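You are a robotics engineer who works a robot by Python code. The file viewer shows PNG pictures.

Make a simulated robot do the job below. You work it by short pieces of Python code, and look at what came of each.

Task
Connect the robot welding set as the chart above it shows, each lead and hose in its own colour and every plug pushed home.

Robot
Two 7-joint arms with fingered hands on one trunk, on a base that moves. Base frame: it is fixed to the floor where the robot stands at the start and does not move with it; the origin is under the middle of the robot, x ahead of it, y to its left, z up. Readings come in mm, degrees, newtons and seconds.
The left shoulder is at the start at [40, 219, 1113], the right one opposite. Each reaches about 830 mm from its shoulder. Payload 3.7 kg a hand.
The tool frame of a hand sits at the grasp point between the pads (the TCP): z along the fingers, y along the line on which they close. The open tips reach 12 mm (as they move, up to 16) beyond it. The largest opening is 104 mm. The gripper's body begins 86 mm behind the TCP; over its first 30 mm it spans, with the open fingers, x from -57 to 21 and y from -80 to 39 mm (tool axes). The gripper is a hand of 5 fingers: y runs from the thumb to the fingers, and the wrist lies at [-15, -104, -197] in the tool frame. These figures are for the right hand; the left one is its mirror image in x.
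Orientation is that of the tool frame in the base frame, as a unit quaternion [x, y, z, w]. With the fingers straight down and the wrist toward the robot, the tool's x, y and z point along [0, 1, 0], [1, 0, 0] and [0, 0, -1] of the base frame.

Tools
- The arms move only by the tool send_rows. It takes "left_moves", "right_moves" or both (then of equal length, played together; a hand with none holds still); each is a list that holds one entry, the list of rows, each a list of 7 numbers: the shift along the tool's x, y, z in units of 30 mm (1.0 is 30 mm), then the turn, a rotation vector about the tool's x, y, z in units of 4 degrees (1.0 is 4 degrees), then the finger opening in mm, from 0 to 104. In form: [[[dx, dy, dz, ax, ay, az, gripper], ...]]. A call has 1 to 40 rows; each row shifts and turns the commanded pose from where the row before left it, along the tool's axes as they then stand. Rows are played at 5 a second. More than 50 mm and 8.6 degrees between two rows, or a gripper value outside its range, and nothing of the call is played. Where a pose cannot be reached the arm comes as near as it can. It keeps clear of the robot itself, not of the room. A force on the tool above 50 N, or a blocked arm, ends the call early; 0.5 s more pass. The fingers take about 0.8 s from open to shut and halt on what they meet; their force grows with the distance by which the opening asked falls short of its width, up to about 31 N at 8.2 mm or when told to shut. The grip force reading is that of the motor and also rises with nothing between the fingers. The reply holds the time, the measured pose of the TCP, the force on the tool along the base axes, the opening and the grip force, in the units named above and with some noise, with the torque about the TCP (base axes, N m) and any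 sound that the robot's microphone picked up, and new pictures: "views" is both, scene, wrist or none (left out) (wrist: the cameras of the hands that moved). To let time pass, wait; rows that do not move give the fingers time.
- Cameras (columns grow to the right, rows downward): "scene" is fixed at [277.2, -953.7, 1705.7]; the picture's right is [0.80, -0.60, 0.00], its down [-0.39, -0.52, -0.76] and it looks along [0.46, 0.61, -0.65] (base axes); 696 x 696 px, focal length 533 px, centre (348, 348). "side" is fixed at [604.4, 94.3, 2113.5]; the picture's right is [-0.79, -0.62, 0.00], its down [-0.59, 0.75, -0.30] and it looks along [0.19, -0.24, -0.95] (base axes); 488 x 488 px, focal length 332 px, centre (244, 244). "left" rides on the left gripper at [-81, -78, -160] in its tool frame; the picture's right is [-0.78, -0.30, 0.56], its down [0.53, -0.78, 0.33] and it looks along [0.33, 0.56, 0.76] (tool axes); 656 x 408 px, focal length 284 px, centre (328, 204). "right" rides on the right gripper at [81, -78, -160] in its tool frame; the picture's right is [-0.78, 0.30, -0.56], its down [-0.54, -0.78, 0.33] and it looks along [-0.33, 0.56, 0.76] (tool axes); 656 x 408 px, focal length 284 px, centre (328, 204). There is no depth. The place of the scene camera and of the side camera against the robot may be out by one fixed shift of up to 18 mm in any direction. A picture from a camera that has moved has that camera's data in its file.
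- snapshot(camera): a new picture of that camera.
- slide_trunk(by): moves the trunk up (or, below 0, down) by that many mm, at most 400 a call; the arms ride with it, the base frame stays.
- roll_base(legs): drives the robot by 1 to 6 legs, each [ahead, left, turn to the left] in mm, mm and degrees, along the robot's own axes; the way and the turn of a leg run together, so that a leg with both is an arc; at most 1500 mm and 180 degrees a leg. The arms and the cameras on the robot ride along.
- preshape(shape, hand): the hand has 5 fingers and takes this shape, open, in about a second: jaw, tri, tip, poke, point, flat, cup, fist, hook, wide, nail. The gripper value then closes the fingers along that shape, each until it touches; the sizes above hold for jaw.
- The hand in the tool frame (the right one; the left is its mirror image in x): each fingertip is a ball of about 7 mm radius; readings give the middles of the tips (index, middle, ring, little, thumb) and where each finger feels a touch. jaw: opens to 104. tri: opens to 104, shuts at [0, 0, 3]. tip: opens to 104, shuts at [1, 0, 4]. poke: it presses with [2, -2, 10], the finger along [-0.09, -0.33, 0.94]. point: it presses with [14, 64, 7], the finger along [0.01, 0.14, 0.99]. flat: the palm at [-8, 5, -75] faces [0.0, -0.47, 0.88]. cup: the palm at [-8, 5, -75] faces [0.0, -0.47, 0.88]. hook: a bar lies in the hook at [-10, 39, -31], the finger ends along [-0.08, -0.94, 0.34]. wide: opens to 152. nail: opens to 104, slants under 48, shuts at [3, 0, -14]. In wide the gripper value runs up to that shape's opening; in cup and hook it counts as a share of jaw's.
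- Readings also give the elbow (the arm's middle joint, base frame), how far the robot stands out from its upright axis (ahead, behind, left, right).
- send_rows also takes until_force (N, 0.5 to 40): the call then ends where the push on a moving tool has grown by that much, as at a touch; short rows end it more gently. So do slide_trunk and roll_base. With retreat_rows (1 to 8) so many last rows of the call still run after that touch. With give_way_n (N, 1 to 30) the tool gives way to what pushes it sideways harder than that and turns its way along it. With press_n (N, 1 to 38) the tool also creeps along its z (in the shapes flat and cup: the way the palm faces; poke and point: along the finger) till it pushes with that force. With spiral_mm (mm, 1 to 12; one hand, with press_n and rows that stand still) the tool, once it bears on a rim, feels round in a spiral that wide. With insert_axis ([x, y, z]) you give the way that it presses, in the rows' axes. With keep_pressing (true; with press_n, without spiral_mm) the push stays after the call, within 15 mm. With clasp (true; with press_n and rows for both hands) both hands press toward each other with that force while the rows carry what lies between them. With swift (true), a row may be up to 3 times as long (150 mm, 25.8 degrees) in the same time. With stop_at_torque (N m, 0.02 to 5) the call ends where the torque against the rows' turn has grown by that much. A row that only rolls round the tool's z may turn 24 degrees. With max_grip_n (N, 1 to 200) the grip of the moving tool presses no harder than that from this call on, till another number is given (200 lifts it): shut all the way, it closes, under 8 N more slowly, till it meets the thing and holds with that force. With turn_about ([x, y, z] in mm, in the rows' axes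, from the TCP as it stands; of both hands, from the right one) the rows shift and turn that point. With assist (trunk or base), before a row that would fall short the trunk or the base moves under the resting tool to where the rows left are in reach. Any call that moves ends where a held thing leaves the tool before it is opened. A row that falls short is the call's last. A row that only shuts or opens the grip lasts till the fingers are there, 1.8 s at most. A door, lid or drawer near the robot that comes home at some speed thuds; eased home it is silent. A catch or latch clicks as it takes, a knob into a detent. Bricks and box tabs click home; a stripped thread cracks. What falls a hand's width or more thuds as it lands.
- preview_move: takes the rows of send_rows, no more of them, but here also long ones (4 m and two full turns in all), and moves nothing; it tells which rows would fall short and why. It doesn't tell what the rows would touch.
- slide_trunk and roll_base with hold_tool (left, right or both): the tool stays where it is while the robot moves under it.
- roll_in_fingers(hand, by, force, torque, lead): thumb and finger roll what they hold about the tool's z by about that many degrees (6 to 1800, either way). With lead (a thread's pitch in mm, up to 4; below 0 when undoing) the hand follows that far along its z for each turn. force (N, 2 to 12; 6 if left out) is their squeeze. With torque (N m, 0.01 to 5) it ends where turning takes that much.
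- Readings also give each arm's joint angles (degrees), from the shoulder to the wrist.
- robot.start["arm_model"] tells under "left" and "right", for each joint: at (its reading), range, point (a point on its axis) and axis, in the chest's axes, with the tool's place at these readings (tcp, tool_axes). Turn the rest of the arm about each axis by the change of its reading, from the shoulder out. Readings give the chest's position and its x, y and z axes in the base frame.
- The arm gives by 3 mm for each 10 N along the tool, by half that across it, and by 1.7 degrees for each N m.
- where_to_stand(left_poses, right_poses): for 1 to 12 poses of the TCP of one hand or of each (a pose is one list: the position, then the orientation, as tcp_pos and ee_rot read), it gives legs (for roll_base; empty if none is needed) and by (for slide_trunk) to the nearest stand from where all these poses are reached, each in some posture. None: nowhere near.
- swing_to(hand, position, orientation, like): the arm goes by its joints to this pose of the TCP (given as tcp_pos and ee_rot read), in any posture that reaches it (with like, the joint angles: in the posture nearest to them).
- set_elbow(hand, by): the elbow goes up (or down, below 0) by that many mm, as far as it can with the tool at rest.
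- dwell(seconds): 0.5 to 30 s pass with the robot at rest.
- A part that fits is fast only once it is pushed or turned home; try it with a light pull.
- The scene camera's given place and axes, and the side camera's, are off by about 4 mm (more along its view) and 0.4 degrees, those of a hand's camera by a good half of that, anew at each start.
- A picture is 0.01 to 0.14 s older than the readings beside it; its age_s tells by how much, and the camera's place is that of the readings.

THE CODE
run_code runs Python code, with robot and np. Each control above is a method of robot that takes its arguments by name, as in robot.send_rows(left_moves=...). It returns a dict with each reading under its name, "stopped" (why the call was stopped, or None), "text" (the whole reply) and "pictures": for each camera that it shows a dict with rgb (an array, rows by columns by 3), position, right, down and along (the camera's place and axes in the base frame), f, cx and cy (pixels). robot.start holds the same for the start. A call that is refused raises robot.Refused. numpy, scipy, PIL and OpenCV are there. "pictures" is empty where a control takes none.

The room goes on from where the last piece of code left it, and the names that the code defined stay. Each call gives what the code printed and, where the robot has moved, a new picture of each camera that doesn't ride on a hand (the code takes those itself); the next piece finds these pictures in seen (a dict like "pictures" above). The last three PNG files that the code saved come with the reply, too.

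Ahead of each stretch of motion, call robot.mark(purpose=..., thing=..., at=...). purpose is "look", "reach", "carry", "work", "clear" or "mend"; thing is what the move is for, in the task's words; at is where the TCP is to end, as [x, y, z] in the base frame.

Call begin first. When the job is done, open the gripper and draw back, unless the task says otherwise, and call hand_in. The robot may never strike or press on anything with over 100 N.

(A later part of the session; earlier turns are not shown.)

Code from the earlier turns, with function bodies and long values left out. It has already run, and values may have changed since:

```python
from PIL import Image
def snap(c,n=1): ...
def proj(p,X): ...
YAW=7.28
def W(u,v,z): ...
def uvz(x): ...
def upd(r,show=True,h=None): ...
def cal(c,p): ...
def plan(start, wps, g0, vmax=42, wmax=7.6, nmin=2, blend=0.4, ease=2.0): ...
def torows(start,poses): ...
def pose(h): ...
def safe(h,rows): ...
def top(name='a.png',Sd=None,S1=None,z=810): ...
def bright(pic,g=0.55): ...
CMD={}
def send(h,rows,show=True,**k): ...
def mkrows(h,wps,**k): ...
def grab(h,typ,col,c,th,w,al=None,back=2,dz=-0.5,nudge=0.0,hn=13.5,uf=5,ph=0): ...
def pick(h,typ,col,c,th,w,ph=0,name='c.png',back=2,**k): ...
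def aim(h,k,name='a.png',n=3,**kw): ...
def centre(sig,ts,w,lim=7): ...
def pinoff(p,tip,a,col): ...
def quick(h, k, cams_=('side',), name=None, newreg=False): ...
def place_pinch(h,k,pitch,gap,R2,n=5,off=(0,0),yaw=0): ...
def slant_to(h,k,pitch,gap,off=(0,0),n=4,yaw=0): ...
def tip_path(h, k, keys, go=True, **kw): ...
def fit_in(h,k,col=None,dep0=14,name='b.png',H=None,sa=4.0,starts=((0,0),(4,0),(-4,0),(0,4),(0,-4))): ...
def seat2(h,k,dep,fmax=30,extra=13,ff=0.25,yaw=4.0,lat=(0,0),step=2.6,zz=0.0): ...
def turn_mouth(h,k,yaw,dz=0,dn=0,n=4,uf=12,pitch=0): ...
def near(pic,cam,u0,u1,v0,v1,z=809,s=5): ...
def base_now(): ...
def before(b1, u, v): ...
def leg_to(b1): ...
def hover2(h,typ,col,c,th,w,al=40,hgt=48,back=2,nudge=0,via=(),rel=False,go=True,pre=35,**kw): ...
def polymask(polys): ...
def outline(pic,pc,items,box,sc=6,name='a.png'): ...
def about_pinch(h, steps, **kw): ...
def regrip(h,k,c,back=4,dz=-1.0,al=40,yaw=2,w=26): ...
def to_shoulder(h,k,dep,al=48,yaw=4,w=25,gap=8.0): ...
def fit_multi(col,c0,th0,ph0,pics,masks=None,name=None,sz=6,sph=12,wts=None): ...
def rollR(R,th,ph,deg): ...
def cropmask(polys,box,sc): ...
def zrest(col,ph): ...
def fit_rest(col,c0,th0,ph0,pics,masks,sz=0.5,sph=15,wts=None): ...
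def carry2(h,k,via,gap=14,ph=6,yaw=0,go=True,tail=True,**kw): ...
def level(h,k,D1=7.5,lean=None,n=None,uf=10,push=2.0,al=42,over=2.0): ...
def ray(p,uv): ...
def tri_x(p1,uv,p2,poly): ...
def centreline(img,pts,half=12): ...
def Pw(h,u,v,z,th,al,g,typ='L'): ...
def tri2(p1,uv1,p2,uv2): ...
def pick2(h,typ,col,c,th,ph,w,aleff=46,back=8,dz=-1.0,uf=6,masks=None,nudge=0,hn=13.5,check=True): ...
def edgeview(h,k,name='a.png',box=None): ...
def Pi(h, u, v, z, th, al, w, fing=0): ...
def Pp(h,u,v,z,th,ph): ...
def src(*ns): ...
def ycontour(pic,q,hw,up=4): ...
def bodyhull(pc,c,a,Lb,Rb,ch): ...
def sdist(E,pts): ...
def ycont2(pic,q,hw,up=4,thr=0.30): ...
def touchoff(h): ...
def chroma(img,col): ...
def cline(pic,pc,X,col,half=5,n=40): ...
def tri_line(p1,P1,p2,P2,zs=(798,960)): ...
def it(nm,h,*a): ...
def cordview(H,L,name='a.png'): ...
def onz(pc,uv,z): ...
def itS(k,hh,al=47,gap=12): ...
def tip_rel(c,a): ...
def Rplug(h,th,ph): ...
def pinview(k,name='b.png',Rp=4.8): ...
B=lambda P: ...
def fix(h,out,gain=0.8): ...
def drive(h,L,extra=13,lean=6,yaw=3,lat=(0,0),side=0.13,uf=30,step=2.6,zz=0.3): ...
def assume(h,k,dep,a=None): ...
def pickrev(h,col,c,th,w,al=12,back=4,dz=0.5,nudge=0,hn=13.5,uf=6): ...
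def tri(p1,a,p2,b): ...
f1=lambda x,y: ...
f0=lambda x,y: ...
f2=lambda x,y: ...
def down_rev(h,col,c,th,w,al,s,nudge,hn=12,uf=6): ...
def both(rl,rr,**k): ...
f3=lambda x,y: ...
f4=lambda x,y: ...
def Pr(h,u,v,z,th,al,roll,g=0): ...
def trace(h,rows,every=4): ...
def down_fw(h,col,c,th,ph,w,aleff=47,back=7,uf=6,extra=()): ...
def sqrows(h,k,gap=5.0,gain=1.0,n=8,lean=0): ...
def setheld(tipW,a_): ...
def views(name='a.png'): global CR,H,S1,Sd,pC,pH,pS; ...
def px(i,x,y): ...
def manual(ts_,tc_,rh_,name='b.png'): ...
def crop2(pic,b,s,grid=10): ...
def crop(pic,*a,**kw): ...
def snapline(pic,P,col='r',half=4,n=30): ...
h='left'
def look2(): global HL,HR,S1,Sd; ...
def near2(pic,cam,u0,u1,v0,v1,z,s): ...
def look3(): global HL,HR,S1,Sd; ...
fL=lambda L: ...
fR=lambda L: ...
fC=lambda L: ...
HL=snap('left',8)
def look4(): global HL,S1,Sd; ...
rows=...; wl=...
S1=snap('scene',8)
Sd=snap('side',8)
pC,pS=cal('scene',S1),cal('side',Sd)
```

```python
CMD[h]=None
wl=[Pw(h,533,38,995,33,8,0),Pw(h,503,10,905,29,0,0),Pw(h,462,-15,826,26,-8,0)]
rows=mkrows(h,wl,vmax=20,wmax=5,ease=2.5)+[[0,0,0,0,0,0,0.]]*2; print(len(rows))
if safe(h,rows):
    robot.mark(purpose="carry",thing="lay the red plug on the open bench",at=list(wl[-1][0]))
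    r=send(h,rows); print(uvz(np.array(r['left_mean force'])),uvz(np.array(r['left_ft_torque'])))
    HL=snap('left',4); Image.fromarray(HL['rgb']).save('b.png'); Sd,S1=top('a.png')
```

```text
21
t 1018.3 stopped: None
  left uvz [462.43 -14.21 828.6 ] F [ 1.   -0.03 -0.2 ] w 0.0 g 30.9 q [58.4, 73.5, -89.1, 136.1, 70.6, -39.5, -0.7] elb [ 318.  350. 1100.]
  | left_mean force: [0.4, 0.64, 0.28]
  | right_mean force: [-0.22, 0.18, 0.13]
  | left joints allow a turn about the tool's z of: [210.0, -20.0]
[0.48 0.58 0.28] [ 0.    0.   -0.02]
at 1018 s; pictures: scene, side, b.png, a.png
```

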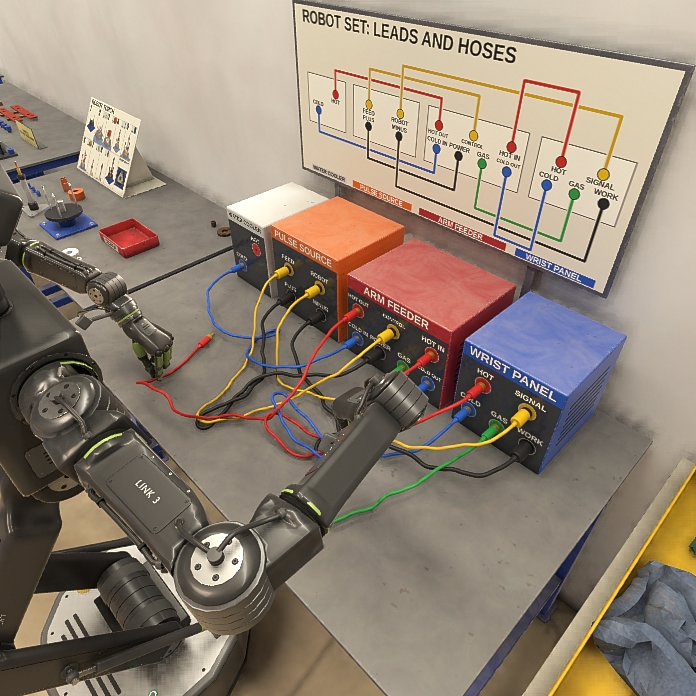

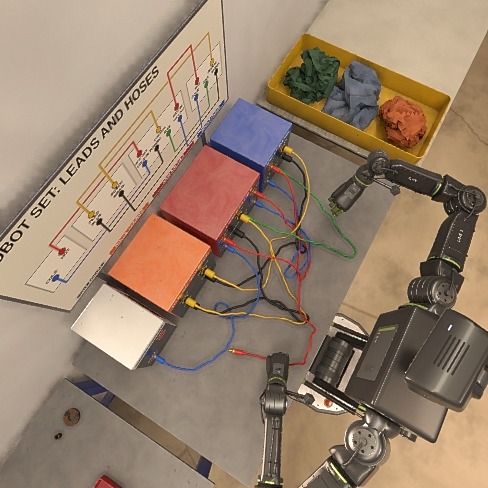

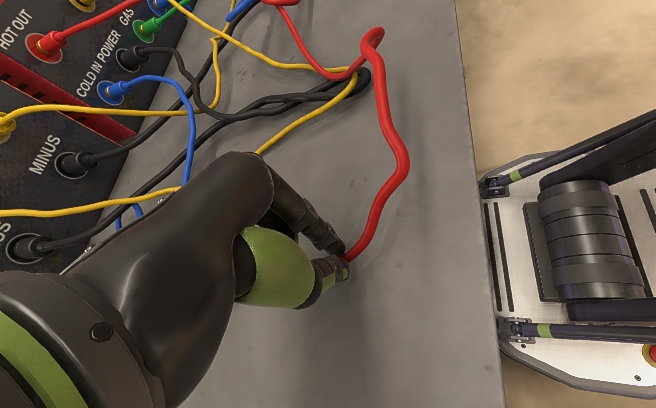

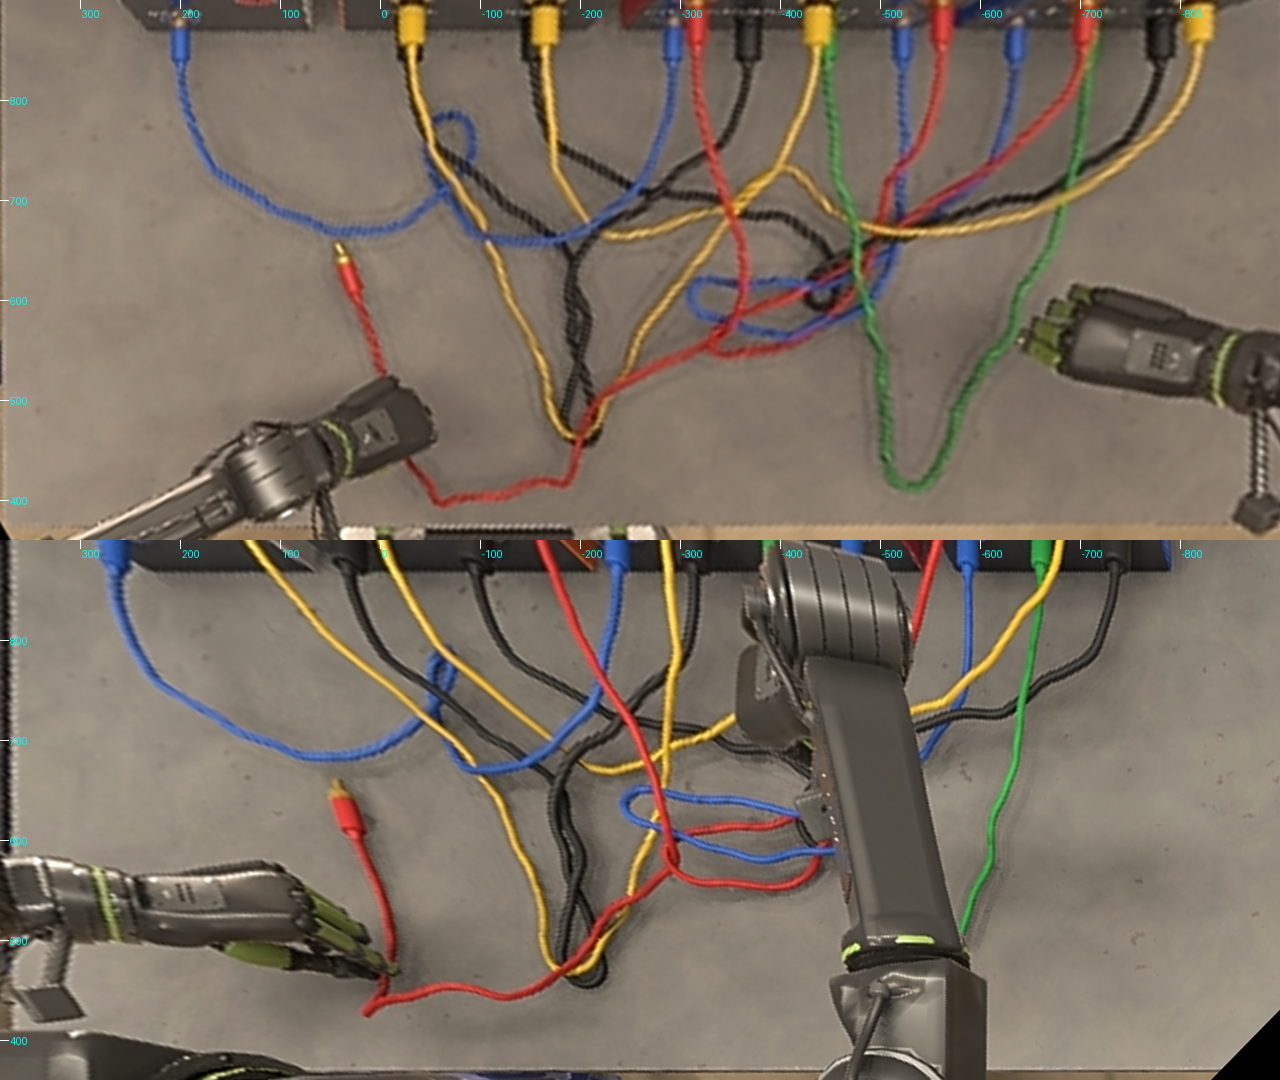

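```python
r=upd(robot.dwell(seconds=1.5),False)
print([l for l in r['text'].split('\n') if 'force' in l or 'torque' in l])
for hh in ('left','right'): print(hh,uvz(np.array(r.get(hh+'_mean force',r[hh+'_contact_force']))),uvz(np.array(r[hh+'_ft_torque'])))
S1=snap('scene',8); Sd=snap('side',8); HL=snap('left',4)
Image.fromarray(crop2(S1,(120,315,300,445),7)).save('a.png')
Image.fromarray(near2(Sd,'side',370,720,-380,160,810,2.4)).save('b.png')
```

```text
['left_contact_force: [0.1, 0.3, 0.4]', 'left_mean force: [0.14, 0.11, 0.42]', 'left_ft_torque: [0.04, -0.01, 0.01]', 'left_grasp_force: 30.9', 'right_contact_force: [-0.5, 0.0, -0.3]', 'right_mean force: [-0.14, 0.05, -0.04]', 'right_ft_torque: [-0.01, 0.0, -0.02]', 'right_grasp_force: 0.0']
left [0.15 0.09 0.42] [ 0.04 -0.01  0.01]
right [-0.13  0.07 -0.04] [-0.01  0.   -0.02]
at 1020 s; pictures: scene, side, a.png, b.png
```

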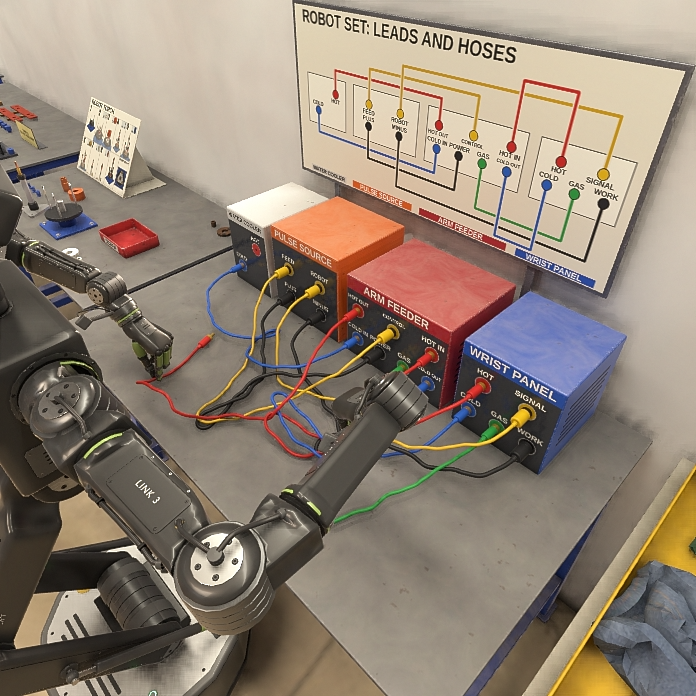

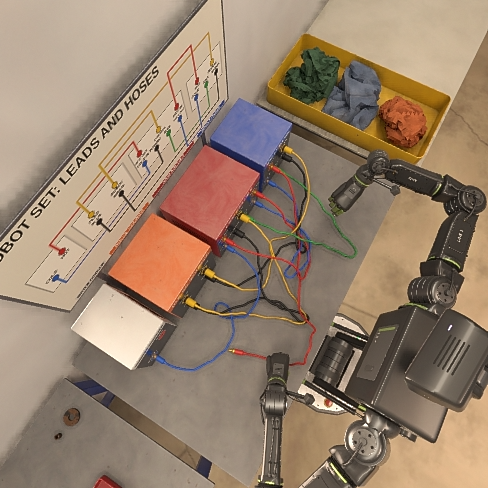

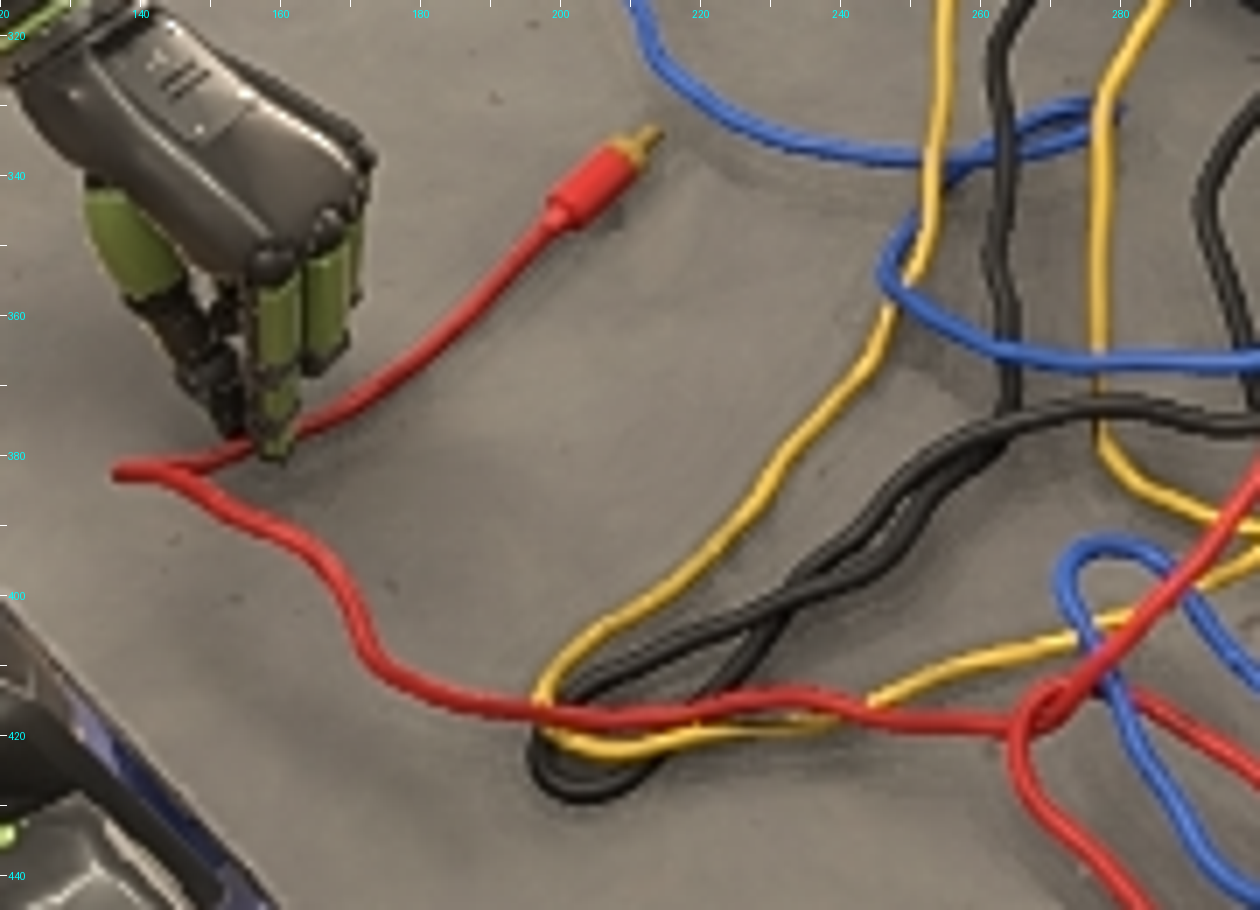

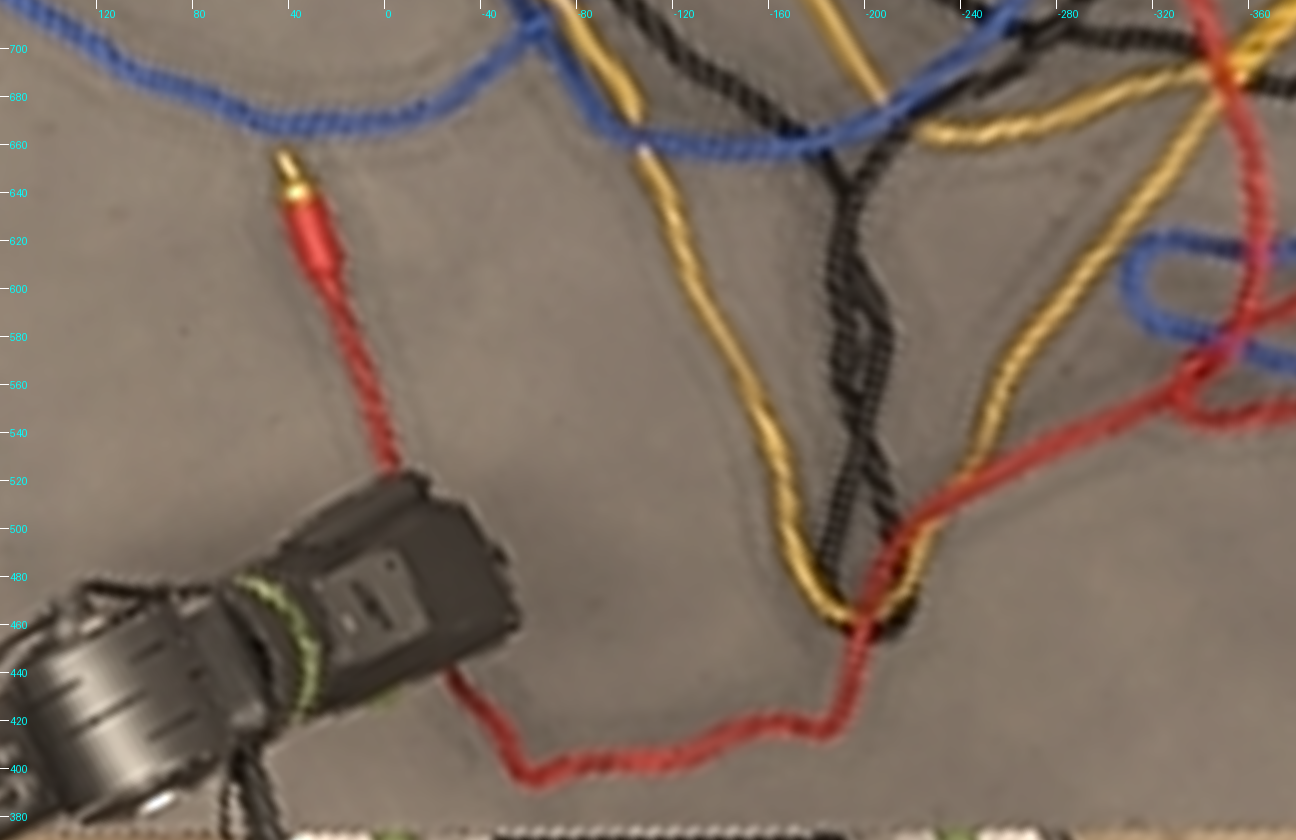

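```python
CMD[h]=None; st=pose(h); a0=(st[0],st[1],17.)
wb=[Pw(h,470,-12,875,26,-6,20),Pw(h,545,10,905,22,22,30)]
ps=[a0,a0]+plan(a0[:2],wb,17,vmax=20,wmax=6.5,ease=1.5)
rows=torows(st,ps); print(len(rows)); trace(h,rows,3)
if safe(h,rows):
    robot.mark(purpose="reach",thing="red hose plug for the cooler's HOT socket",at=list(W(615,30,812)))
    r=send(h,rows)
    HL=snap('left',4); Image.fromarray(HL['rgb']).save('b.png'); S1=snap('scene',8); Sd=snap('side',8)
    Image.fromarray(np.vstack([near2(Sd,'side',370,720,-380,160,810,2),near2(S1,'scene',370,720,-380,160,810,2)])).save('a.png')
```

```text
11
    2 [464. -15. 834.] [ 59.  73. -89. 136.  71. -41.  -0.] e0 [ 323.  348. 1100.]
    5 [480. -10. 880.] [ 65.  75. -84. 140.  74. -46.   1.] e0 [ 319.  352. 1117.]
    8 [524.   3. 900.] [ 68.  74. -83. 142.  60. -49.   2.] e2 [ 326.  350. 1119.]
    10 [545.   9. 908.] [ 70.  74. -84. 142.  54. -49.   2.] e4 [ 329.  349. 1121.]
t 1023.7 stopped: None
  left uvz [543.32  10.54 906.9 ] F [ 0.18  1.39 -0.9 ] w 31.1 g 0.0 q [65.9, 74.9, -80.7, 143.2, 52.0, -49.9, 2.3] elb [ 321.  351. 1118.]
  | left joints allow a turn about the tool's z of: [250.0, 0.0]
at 1024 s; pictures: scene, side, b.png, a.png
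```

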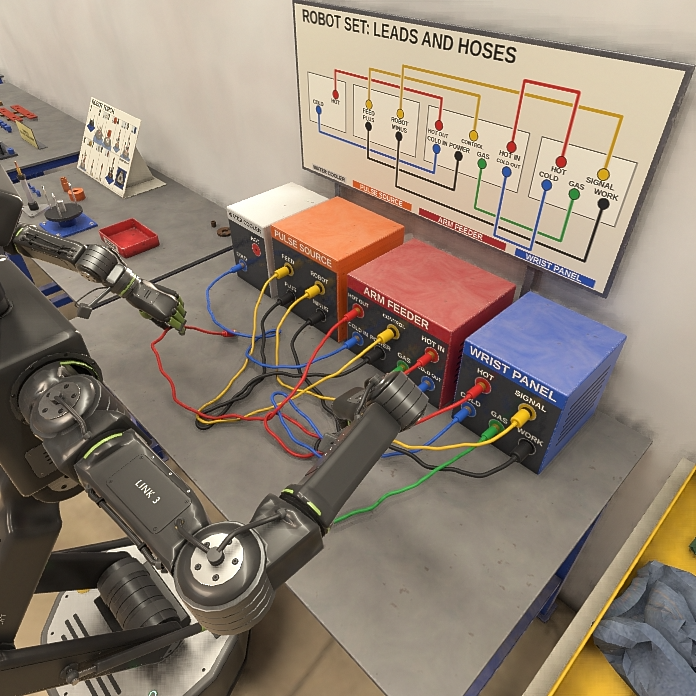

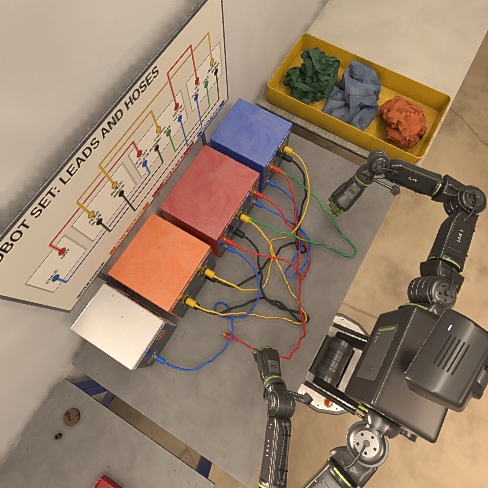

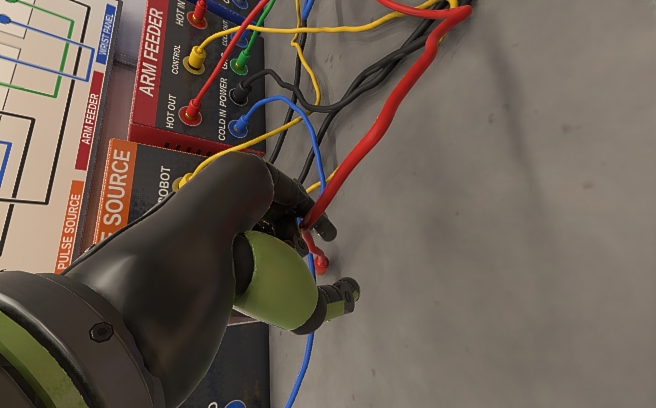

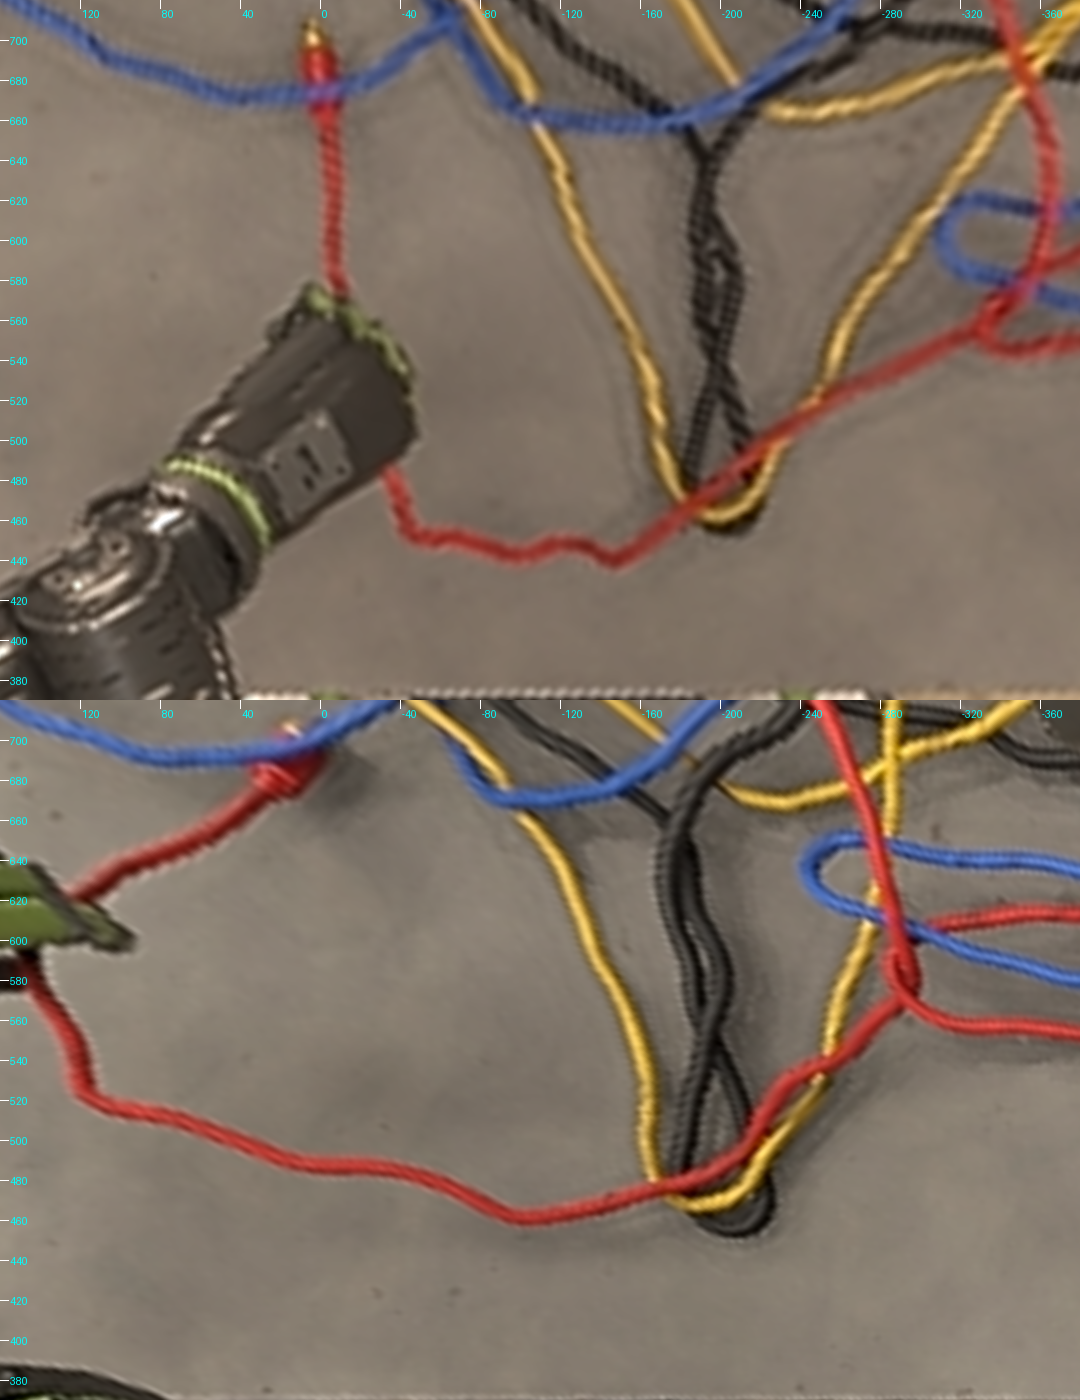

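```python
HL=snap('left',8)
Image.fromarray(np.hstack([crop2(bright(HL),(260,170,380,320),6),crop2(S1,(140,290,250,380),10)[:, :860]])).save('a.png')
print([l for l in r['text'].split('\n') if 'touch' in l or 'fingertips' in l])
```

```text
['left_fingertips: [[-0.3, 21.7, 3.1], [9.3, -3.6, -47.2], [24.7, -7.3, -54.8], [36.0, -7.8, -61.5], [-0.5, -21.9, 2.6]]', 'right_fingertips: [[-0.2, 21.8, 4.0], [-7.7, -2.6, -48.1], [-25.6, -6.8, -55.7], [-35.8, -7.7, -62.2], [0.6, -22.9, 3.3]]']
at 1024 s; pictures: a.png
```

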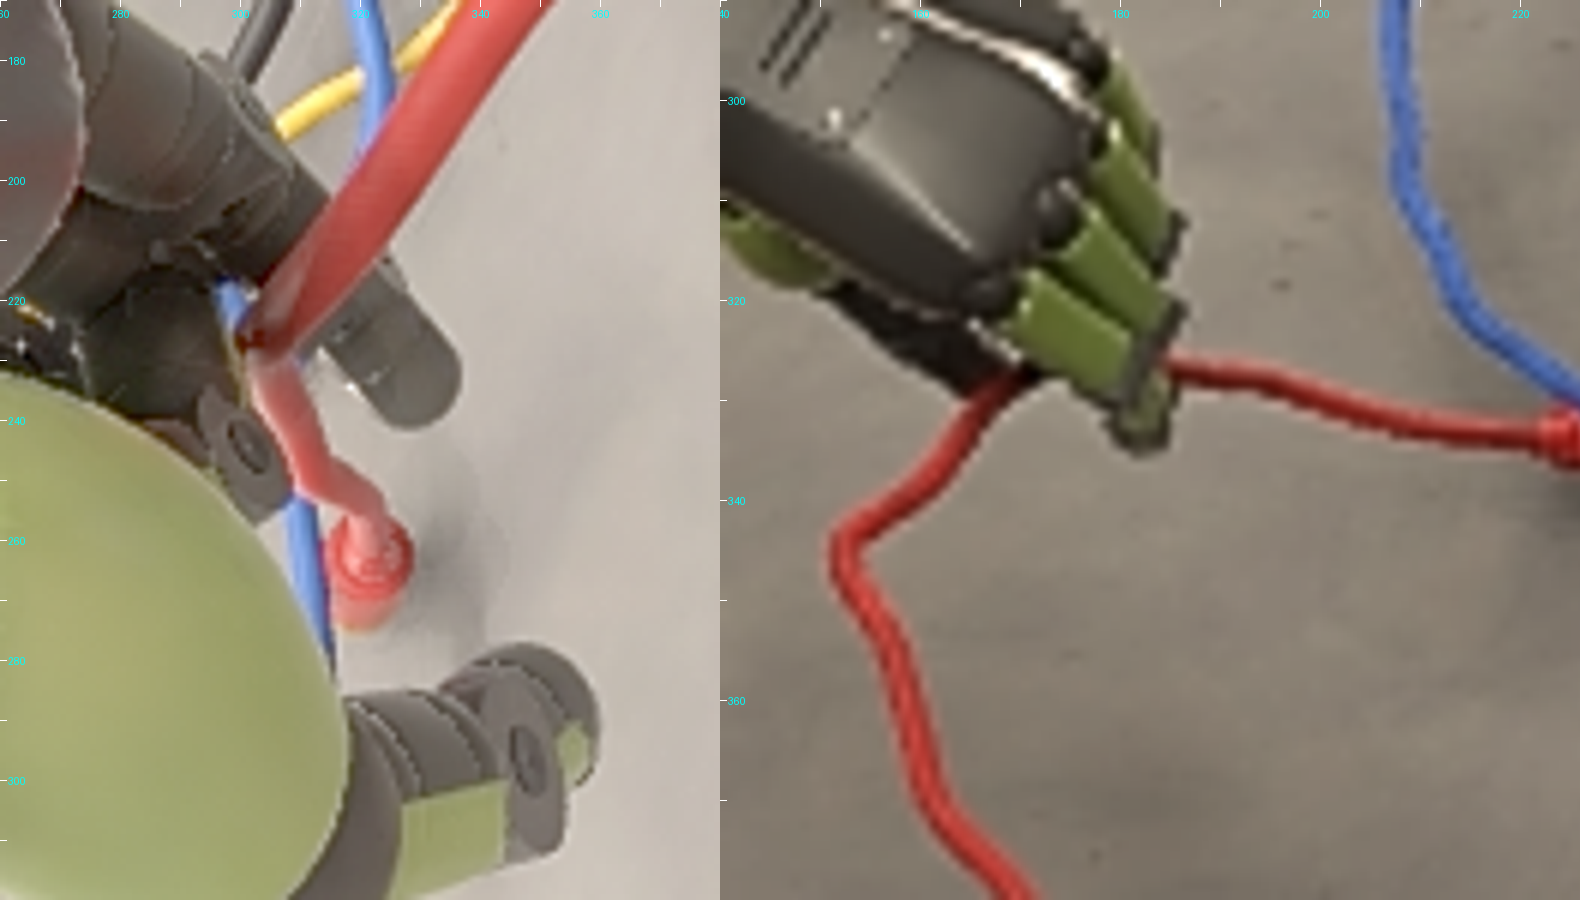

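```python
CMD[h]=None
wl=[Pw(h,490,0,880,23,0,30),Pw(h,440,-12,828,23,-14,30)]
rows=mkrows(h,wl,vmax=14,wmax=5,ease=2)
st=(wl[-1][0],wl[-1][1]); rows+=torows(st,plan(st,[Pw(h,440,-18,822,23,-14,85)],30,vmax=3,ease=1,nmin=4)); print(len(rows)); trace(h,rows,4)
if safe(h,rows):
    robot.mark(purpose="mend",thing="draw the red plug out from under the blue hose and shed the hose from the finger",at=list(wl[-1][0]))
    r=send(h,rows)
    HL=snap('left',1); HL=snap('left',4); S1=snap('scene',8); Sd=snap('side',8)
    Image.fromarray(np.hstack([HL['rgb'],crop2(S1,(110,300,280,436),3)])).save('b.png')
    Image.fromarray(np.vstack([near2(Sd,'side',370,720,-380,160,810,2),near2(S1,'scene',370,720,-380,160,810,2)])).save('a.png')
```

```text
16
    3 [509.   4. 891.] [ 66.  76. -82. 141.  68. -48.  -2.] e0 [ 319.  352. 1120.]
    7 [468.  -6. 859.] [ 62.  76. -86. 137.  79. -44.  -7.] e0 [ 315.  352. 1113.]
    11 [441. -12. 831.] [ 58.  75. -89. 134.  84. -40. -11.] e0 [ 315.  351. 1103.]
    15 [441. -18. 825.] [ 57.  73. -89. 134.  81. -39.  -9.] e0 [ 321.  348. 1097.]
t 1027.2 stopped: None
  left uvz [440.8  -18.61 824.5 ] F [0.31 0.06 0.1 ] w 87.5 g 0.1 q [57.6, 73.6, -90.0, 134.5, 80.8, -39.0, -8.9] elb [ 322.  350. 1099.]
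  | left joints allow a turn about the tool's z of: [200.0, -20.0]
at 1027 s; pictures: scene, side, b.png, a.png
```

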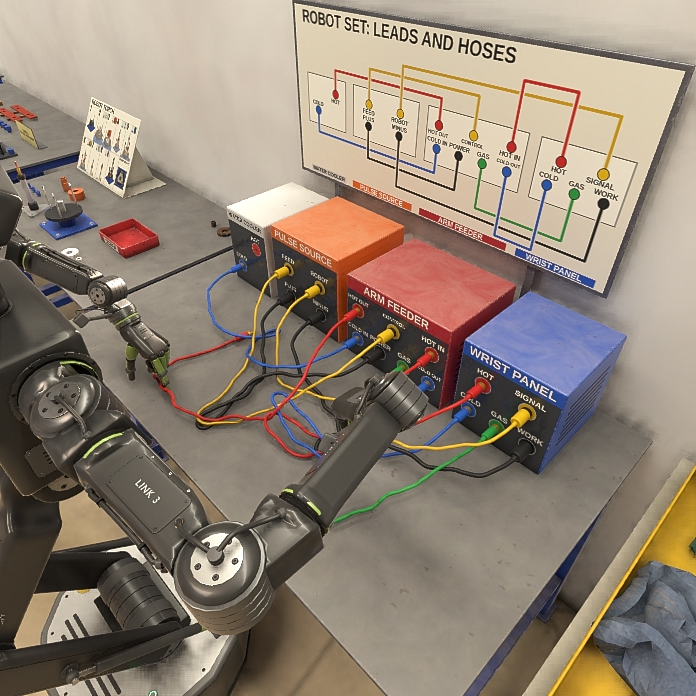

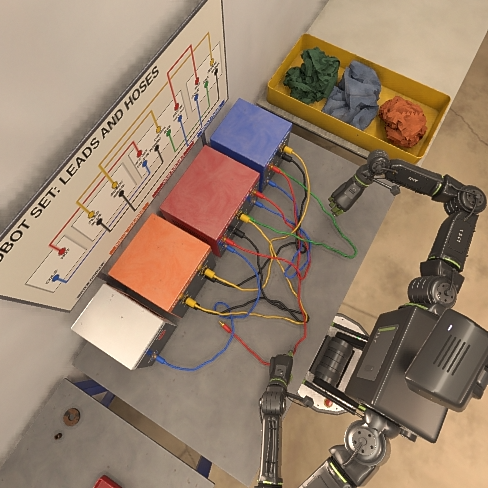

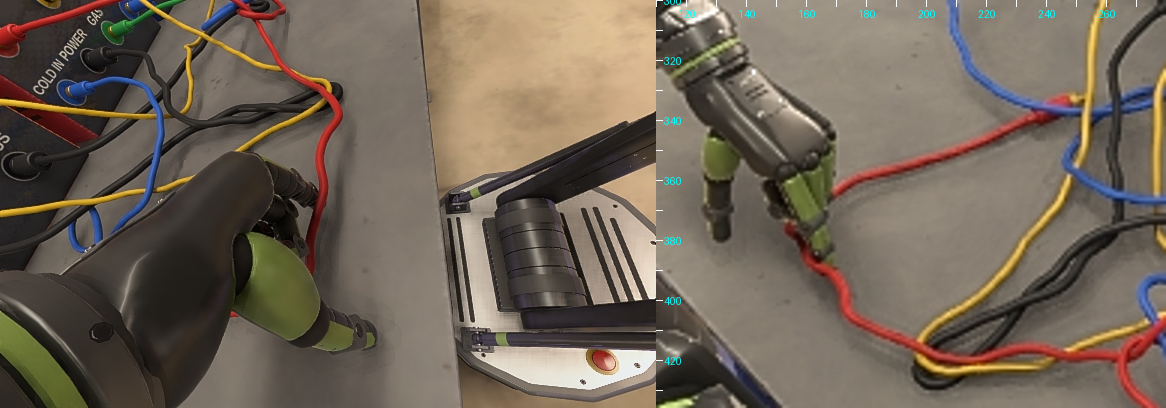

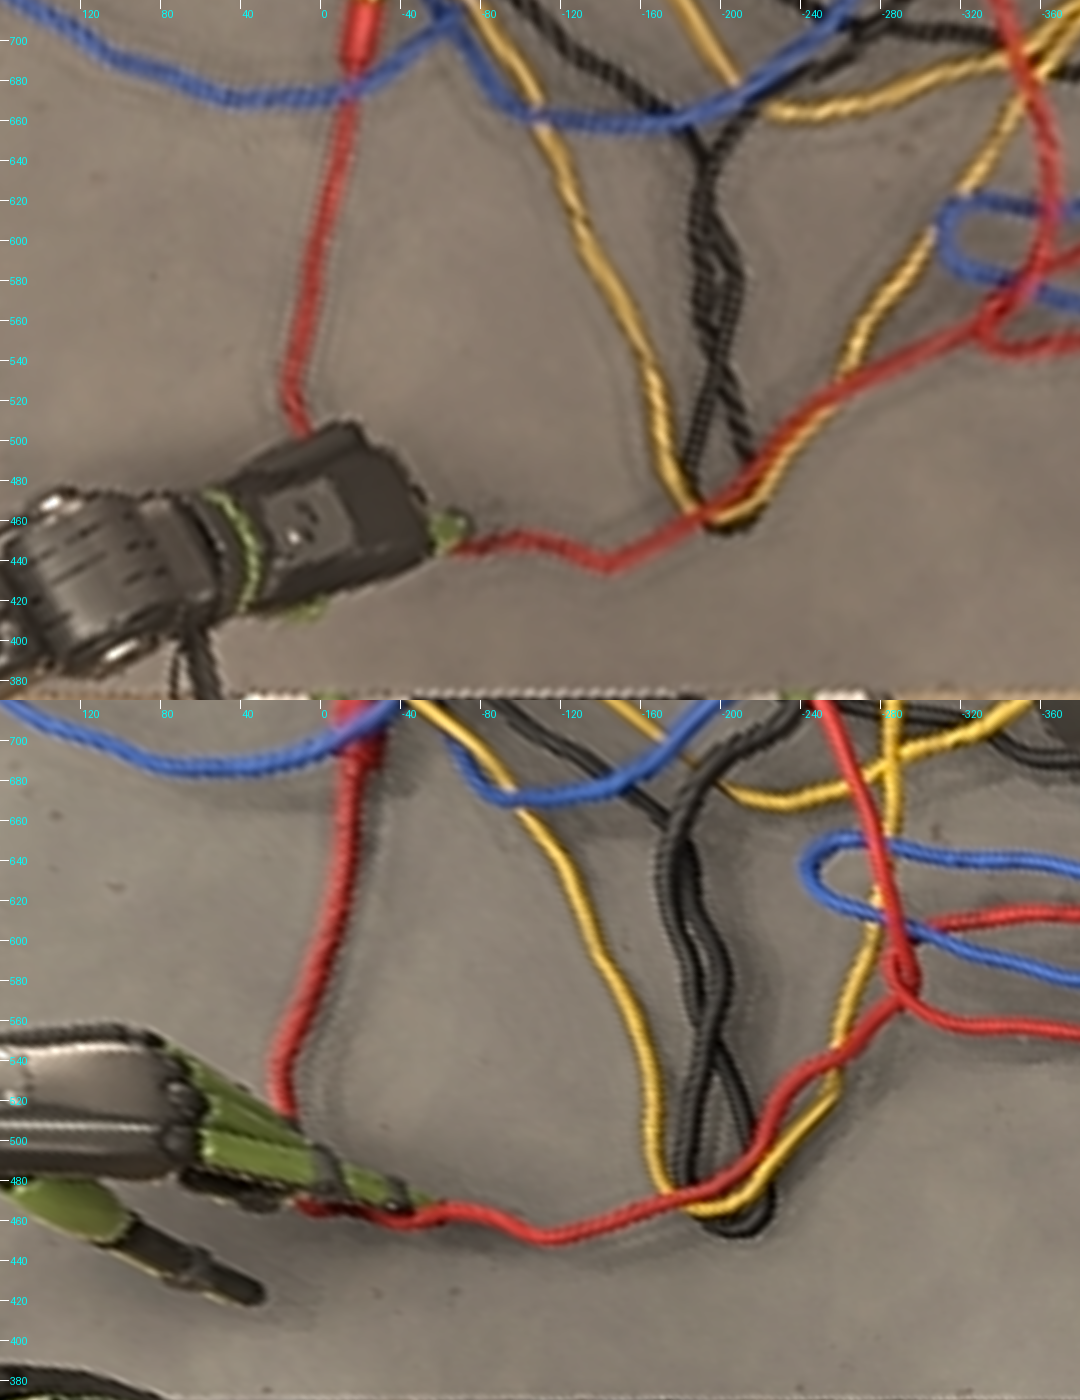

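```python
CMD[h]=None
wl=[Pw(h,462,-18,850,22,-12,85),Pw(h,485,-14,900,18,-4,80),Pw(h,570,5,905,0,15,40)]
rows=mkrows(h,wl,vmax=18,wmax=6,ease=1.5); print(len(rows)); trace(h,rows,3)
def look5():
    global HL,Sd,S1
    HL=snap('left',1); HL=snap('left',5); S1=snap('scene',8); Sd=snap('side',8)
    Image.fromarray(np.hstack([HL['rgb'],crop2(S1,(150,270,320,406),3)])).save('b.png')
    Image.fromarray(np.hstack([near2(Sd,'side',420,860,-160,200,810,2),near2(S1,'scene',420,860,-160,200,810,2)])).save('a.png')
if safe(h,rows):
    robot.mark(purpose="reach",thing="red hose plug for the cooler's HOT socket",at=list(W(700,-20,812)))
    r=send(h,rows); look5()
```

```text
12
    2 [464. -18. 856.] [ 63.  73. -87. 134.  86. -44. -10.] e0 [ 329.  347. 1106.]
    5 [487. -14. 897.] [ 69.  73. -83. 136.  88. -50. -12.] e0 [ 335.  347. 1119.]
    8 [532.  -4. 906.] [ 71.  71. -81. 131.  91. -50. -29.] e0 [ 345.  343. 1120.]
    11 [570.   4. 908.] [ 71.  69. -80. 126.  93. -50. -44.] e0 [ 352.  340. 1118.]
t 1030.1 stopped: None
  left uvz [569.62   3.35 909.4 ] F [ 0.06 -1.12 -0.2 ] w 37.3 g 0.1 q [72.7, 69.9, -81.0, 126.2, 93.1, -49.6, -43.4] elb [ 353.  343. 1119.]
  | left joints allow a turn about the tool's z of: [210.0, -50.0]
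at 1030 s; pictures: scene, side, b.png, a.png
```

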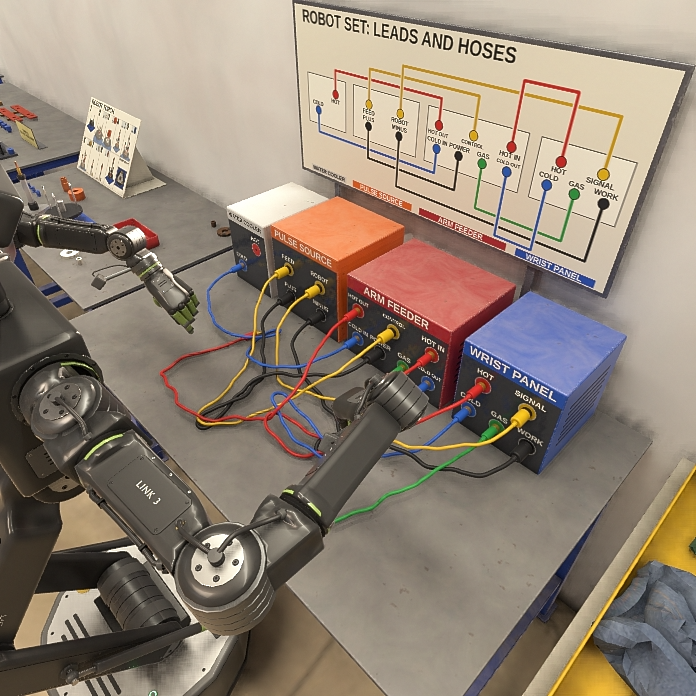

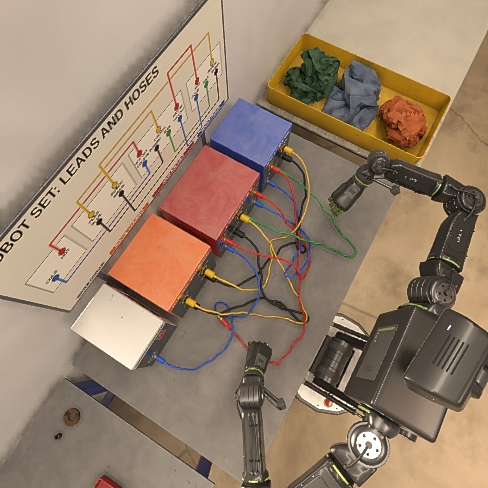

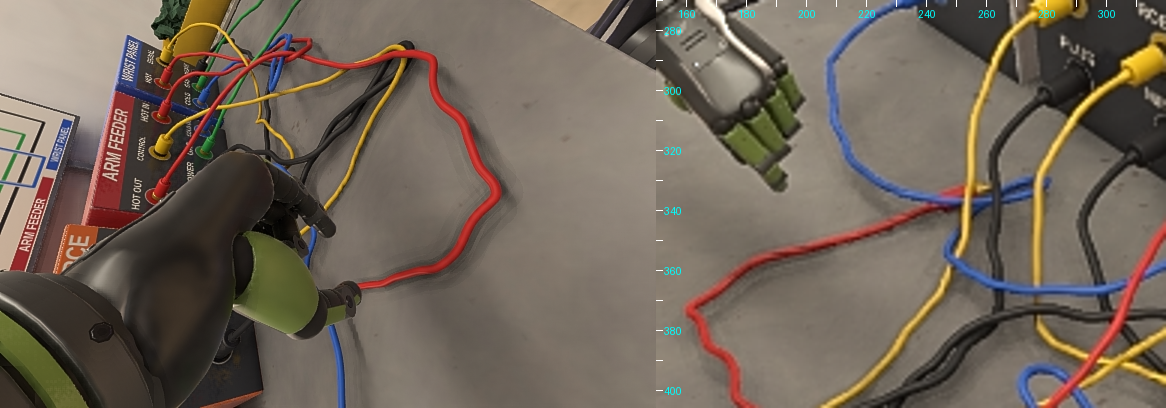

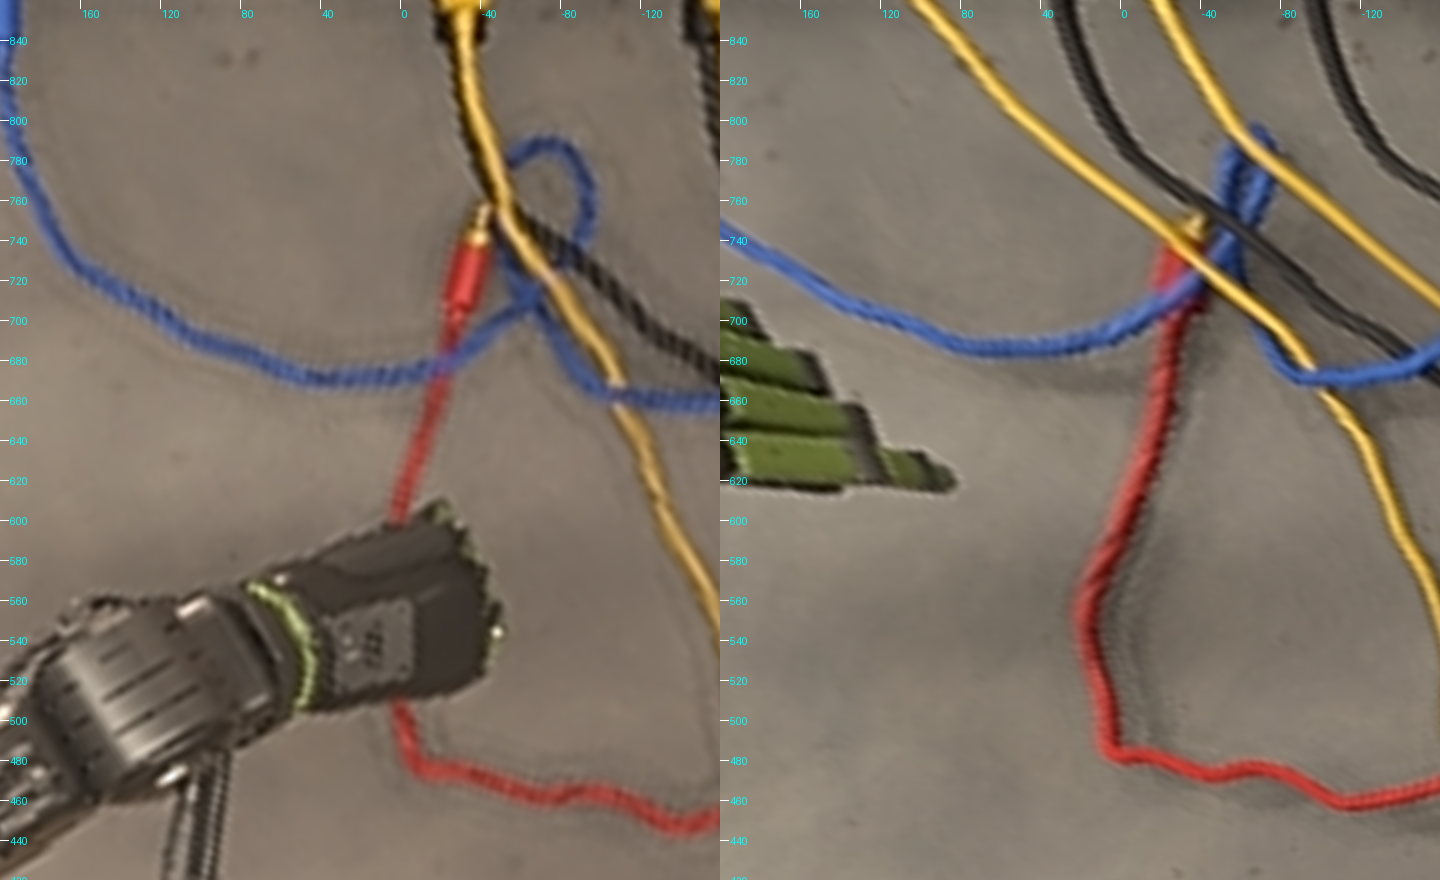

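```python
pC,pS,pL=cal('scene',S1),cal('side',Sd),cal('left',HL)
PS=snapline(Sd,[proj(pS,W(u,v,810)) for u,v in [(602,0),(625,-7),(645,-13),(665,-19)]],half=2.5,n=10)
PC=snapline(S1,[proj(pC,W(u,v,810)) for u,v in [(540,18),(570,14),(600,-1),(630,-14),(660,-21),(690,-26)]],half=2.5)
np.set_printoptions(precision=1,suppress=True); print(tri_line(pS,PS,pC,PC))
BS=snapline(Sd,[proj(pS,W(u,v,810)) for u,v in [(720,155),(700,118),(685,85),(672,45),(672,10),(690,-40)]],col='b',half=2.5,n=12)
BC=snapline(S1,[proj(pC,W(u,v,810)) for u,v in [(738,195),(712,155),(697,115),(686,70),(688,25),(705,-15),(730,-48)]],col='b',half=2.5)
print(tri_line(pS,BS,pC,BC)); np.set_printoptions(precision=2,suppress=True)
```

```text
[[602.3   1.1 808.3   0. ]
 [609.3  -0.7 807.7   0. ]
 [616.3  -2.7 806.9   0. ]
 [623.1  -5.3 806.7   0. ]
 [630.   -7.7 806.7   0. ]
 [636.9 -10.1 806.7   0. ]
 [643.9 -12.4 806.9   0. ]
 [650.7 -15.2 807.7   0. ]
 [657.8 -17.2 808.    0. ]
 [664.8 -19.4 809.1   0. ]]
[[720.1 150.3 841.3   0.3]
 [710.9 135.6 833.4   0. ]
 [701.5 118.9 840.5   0. ]
 [690.7 103.6 840.2   0.2]
 [684.3  86.  843.4   0. ]
 [678.2  68.5 846.7   0. ]
 [668.1  49.5 902.7   0. ]
 [669.2  33.2 837.8   0. ]
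 [670.2  14.5 836.4   0. ]
 [671.8  -4.4 836.9   0. ]
 [677.2 -22.8 835.9   0.1]
 [688.7 -38.9 834.    0. ]]
at 1030 s; pictures: none, as the robot has not moved
```

```python
PL=snapline(HL,[(497,192),(478,215),(462,245),(440,267),(400,278),(365,286)],half=6,n=24)
PC=snapline(S1,[proj(pC,W(u,v,810)) for u,v in [(487,4),(515,10),(545,18),(570,14),(600,-1),(630,-14),(660,-21),(690,-26)]],half=2.5,n=40)
np.set_printoptions(precision=1,suppress=True); print(tri_line(pL,PL[::2],pC,PC)); np.set_printoptions(precision=2,suppress=True)
c,th,ph,cost=fit_multi('r',W(722,-32,809.3),YAW-12,0,[pS],name='a.png',sz=1,sph=4)
```

```text
[[479.8  -7.1 820.2   1.4]
 [489.7  -1.8 817.5   0. ]
 [500.6  -0.3 816.4   0. ]
 [511.6   3.6 814.8   0. ]
 [522.1   9.3 812.6   0. ]
 [533.6  14.3 810.7   0. ]
 [546.   16.7 810.7   0. ]
 [558.9  15.3 810.7   0. ]
 [572.   10.2 811.    0. ]
 [589.2   5.6 808.    0. ]
 [608.5   2.2 805.6   0. ]
 [627.6  -3.6 804.2   0. ]]
  multi: uvz [722.  -32.  809.3] th rel -12.0 pitch 0.0 cost 2.22
at 1030 s; pictures: a.png
```

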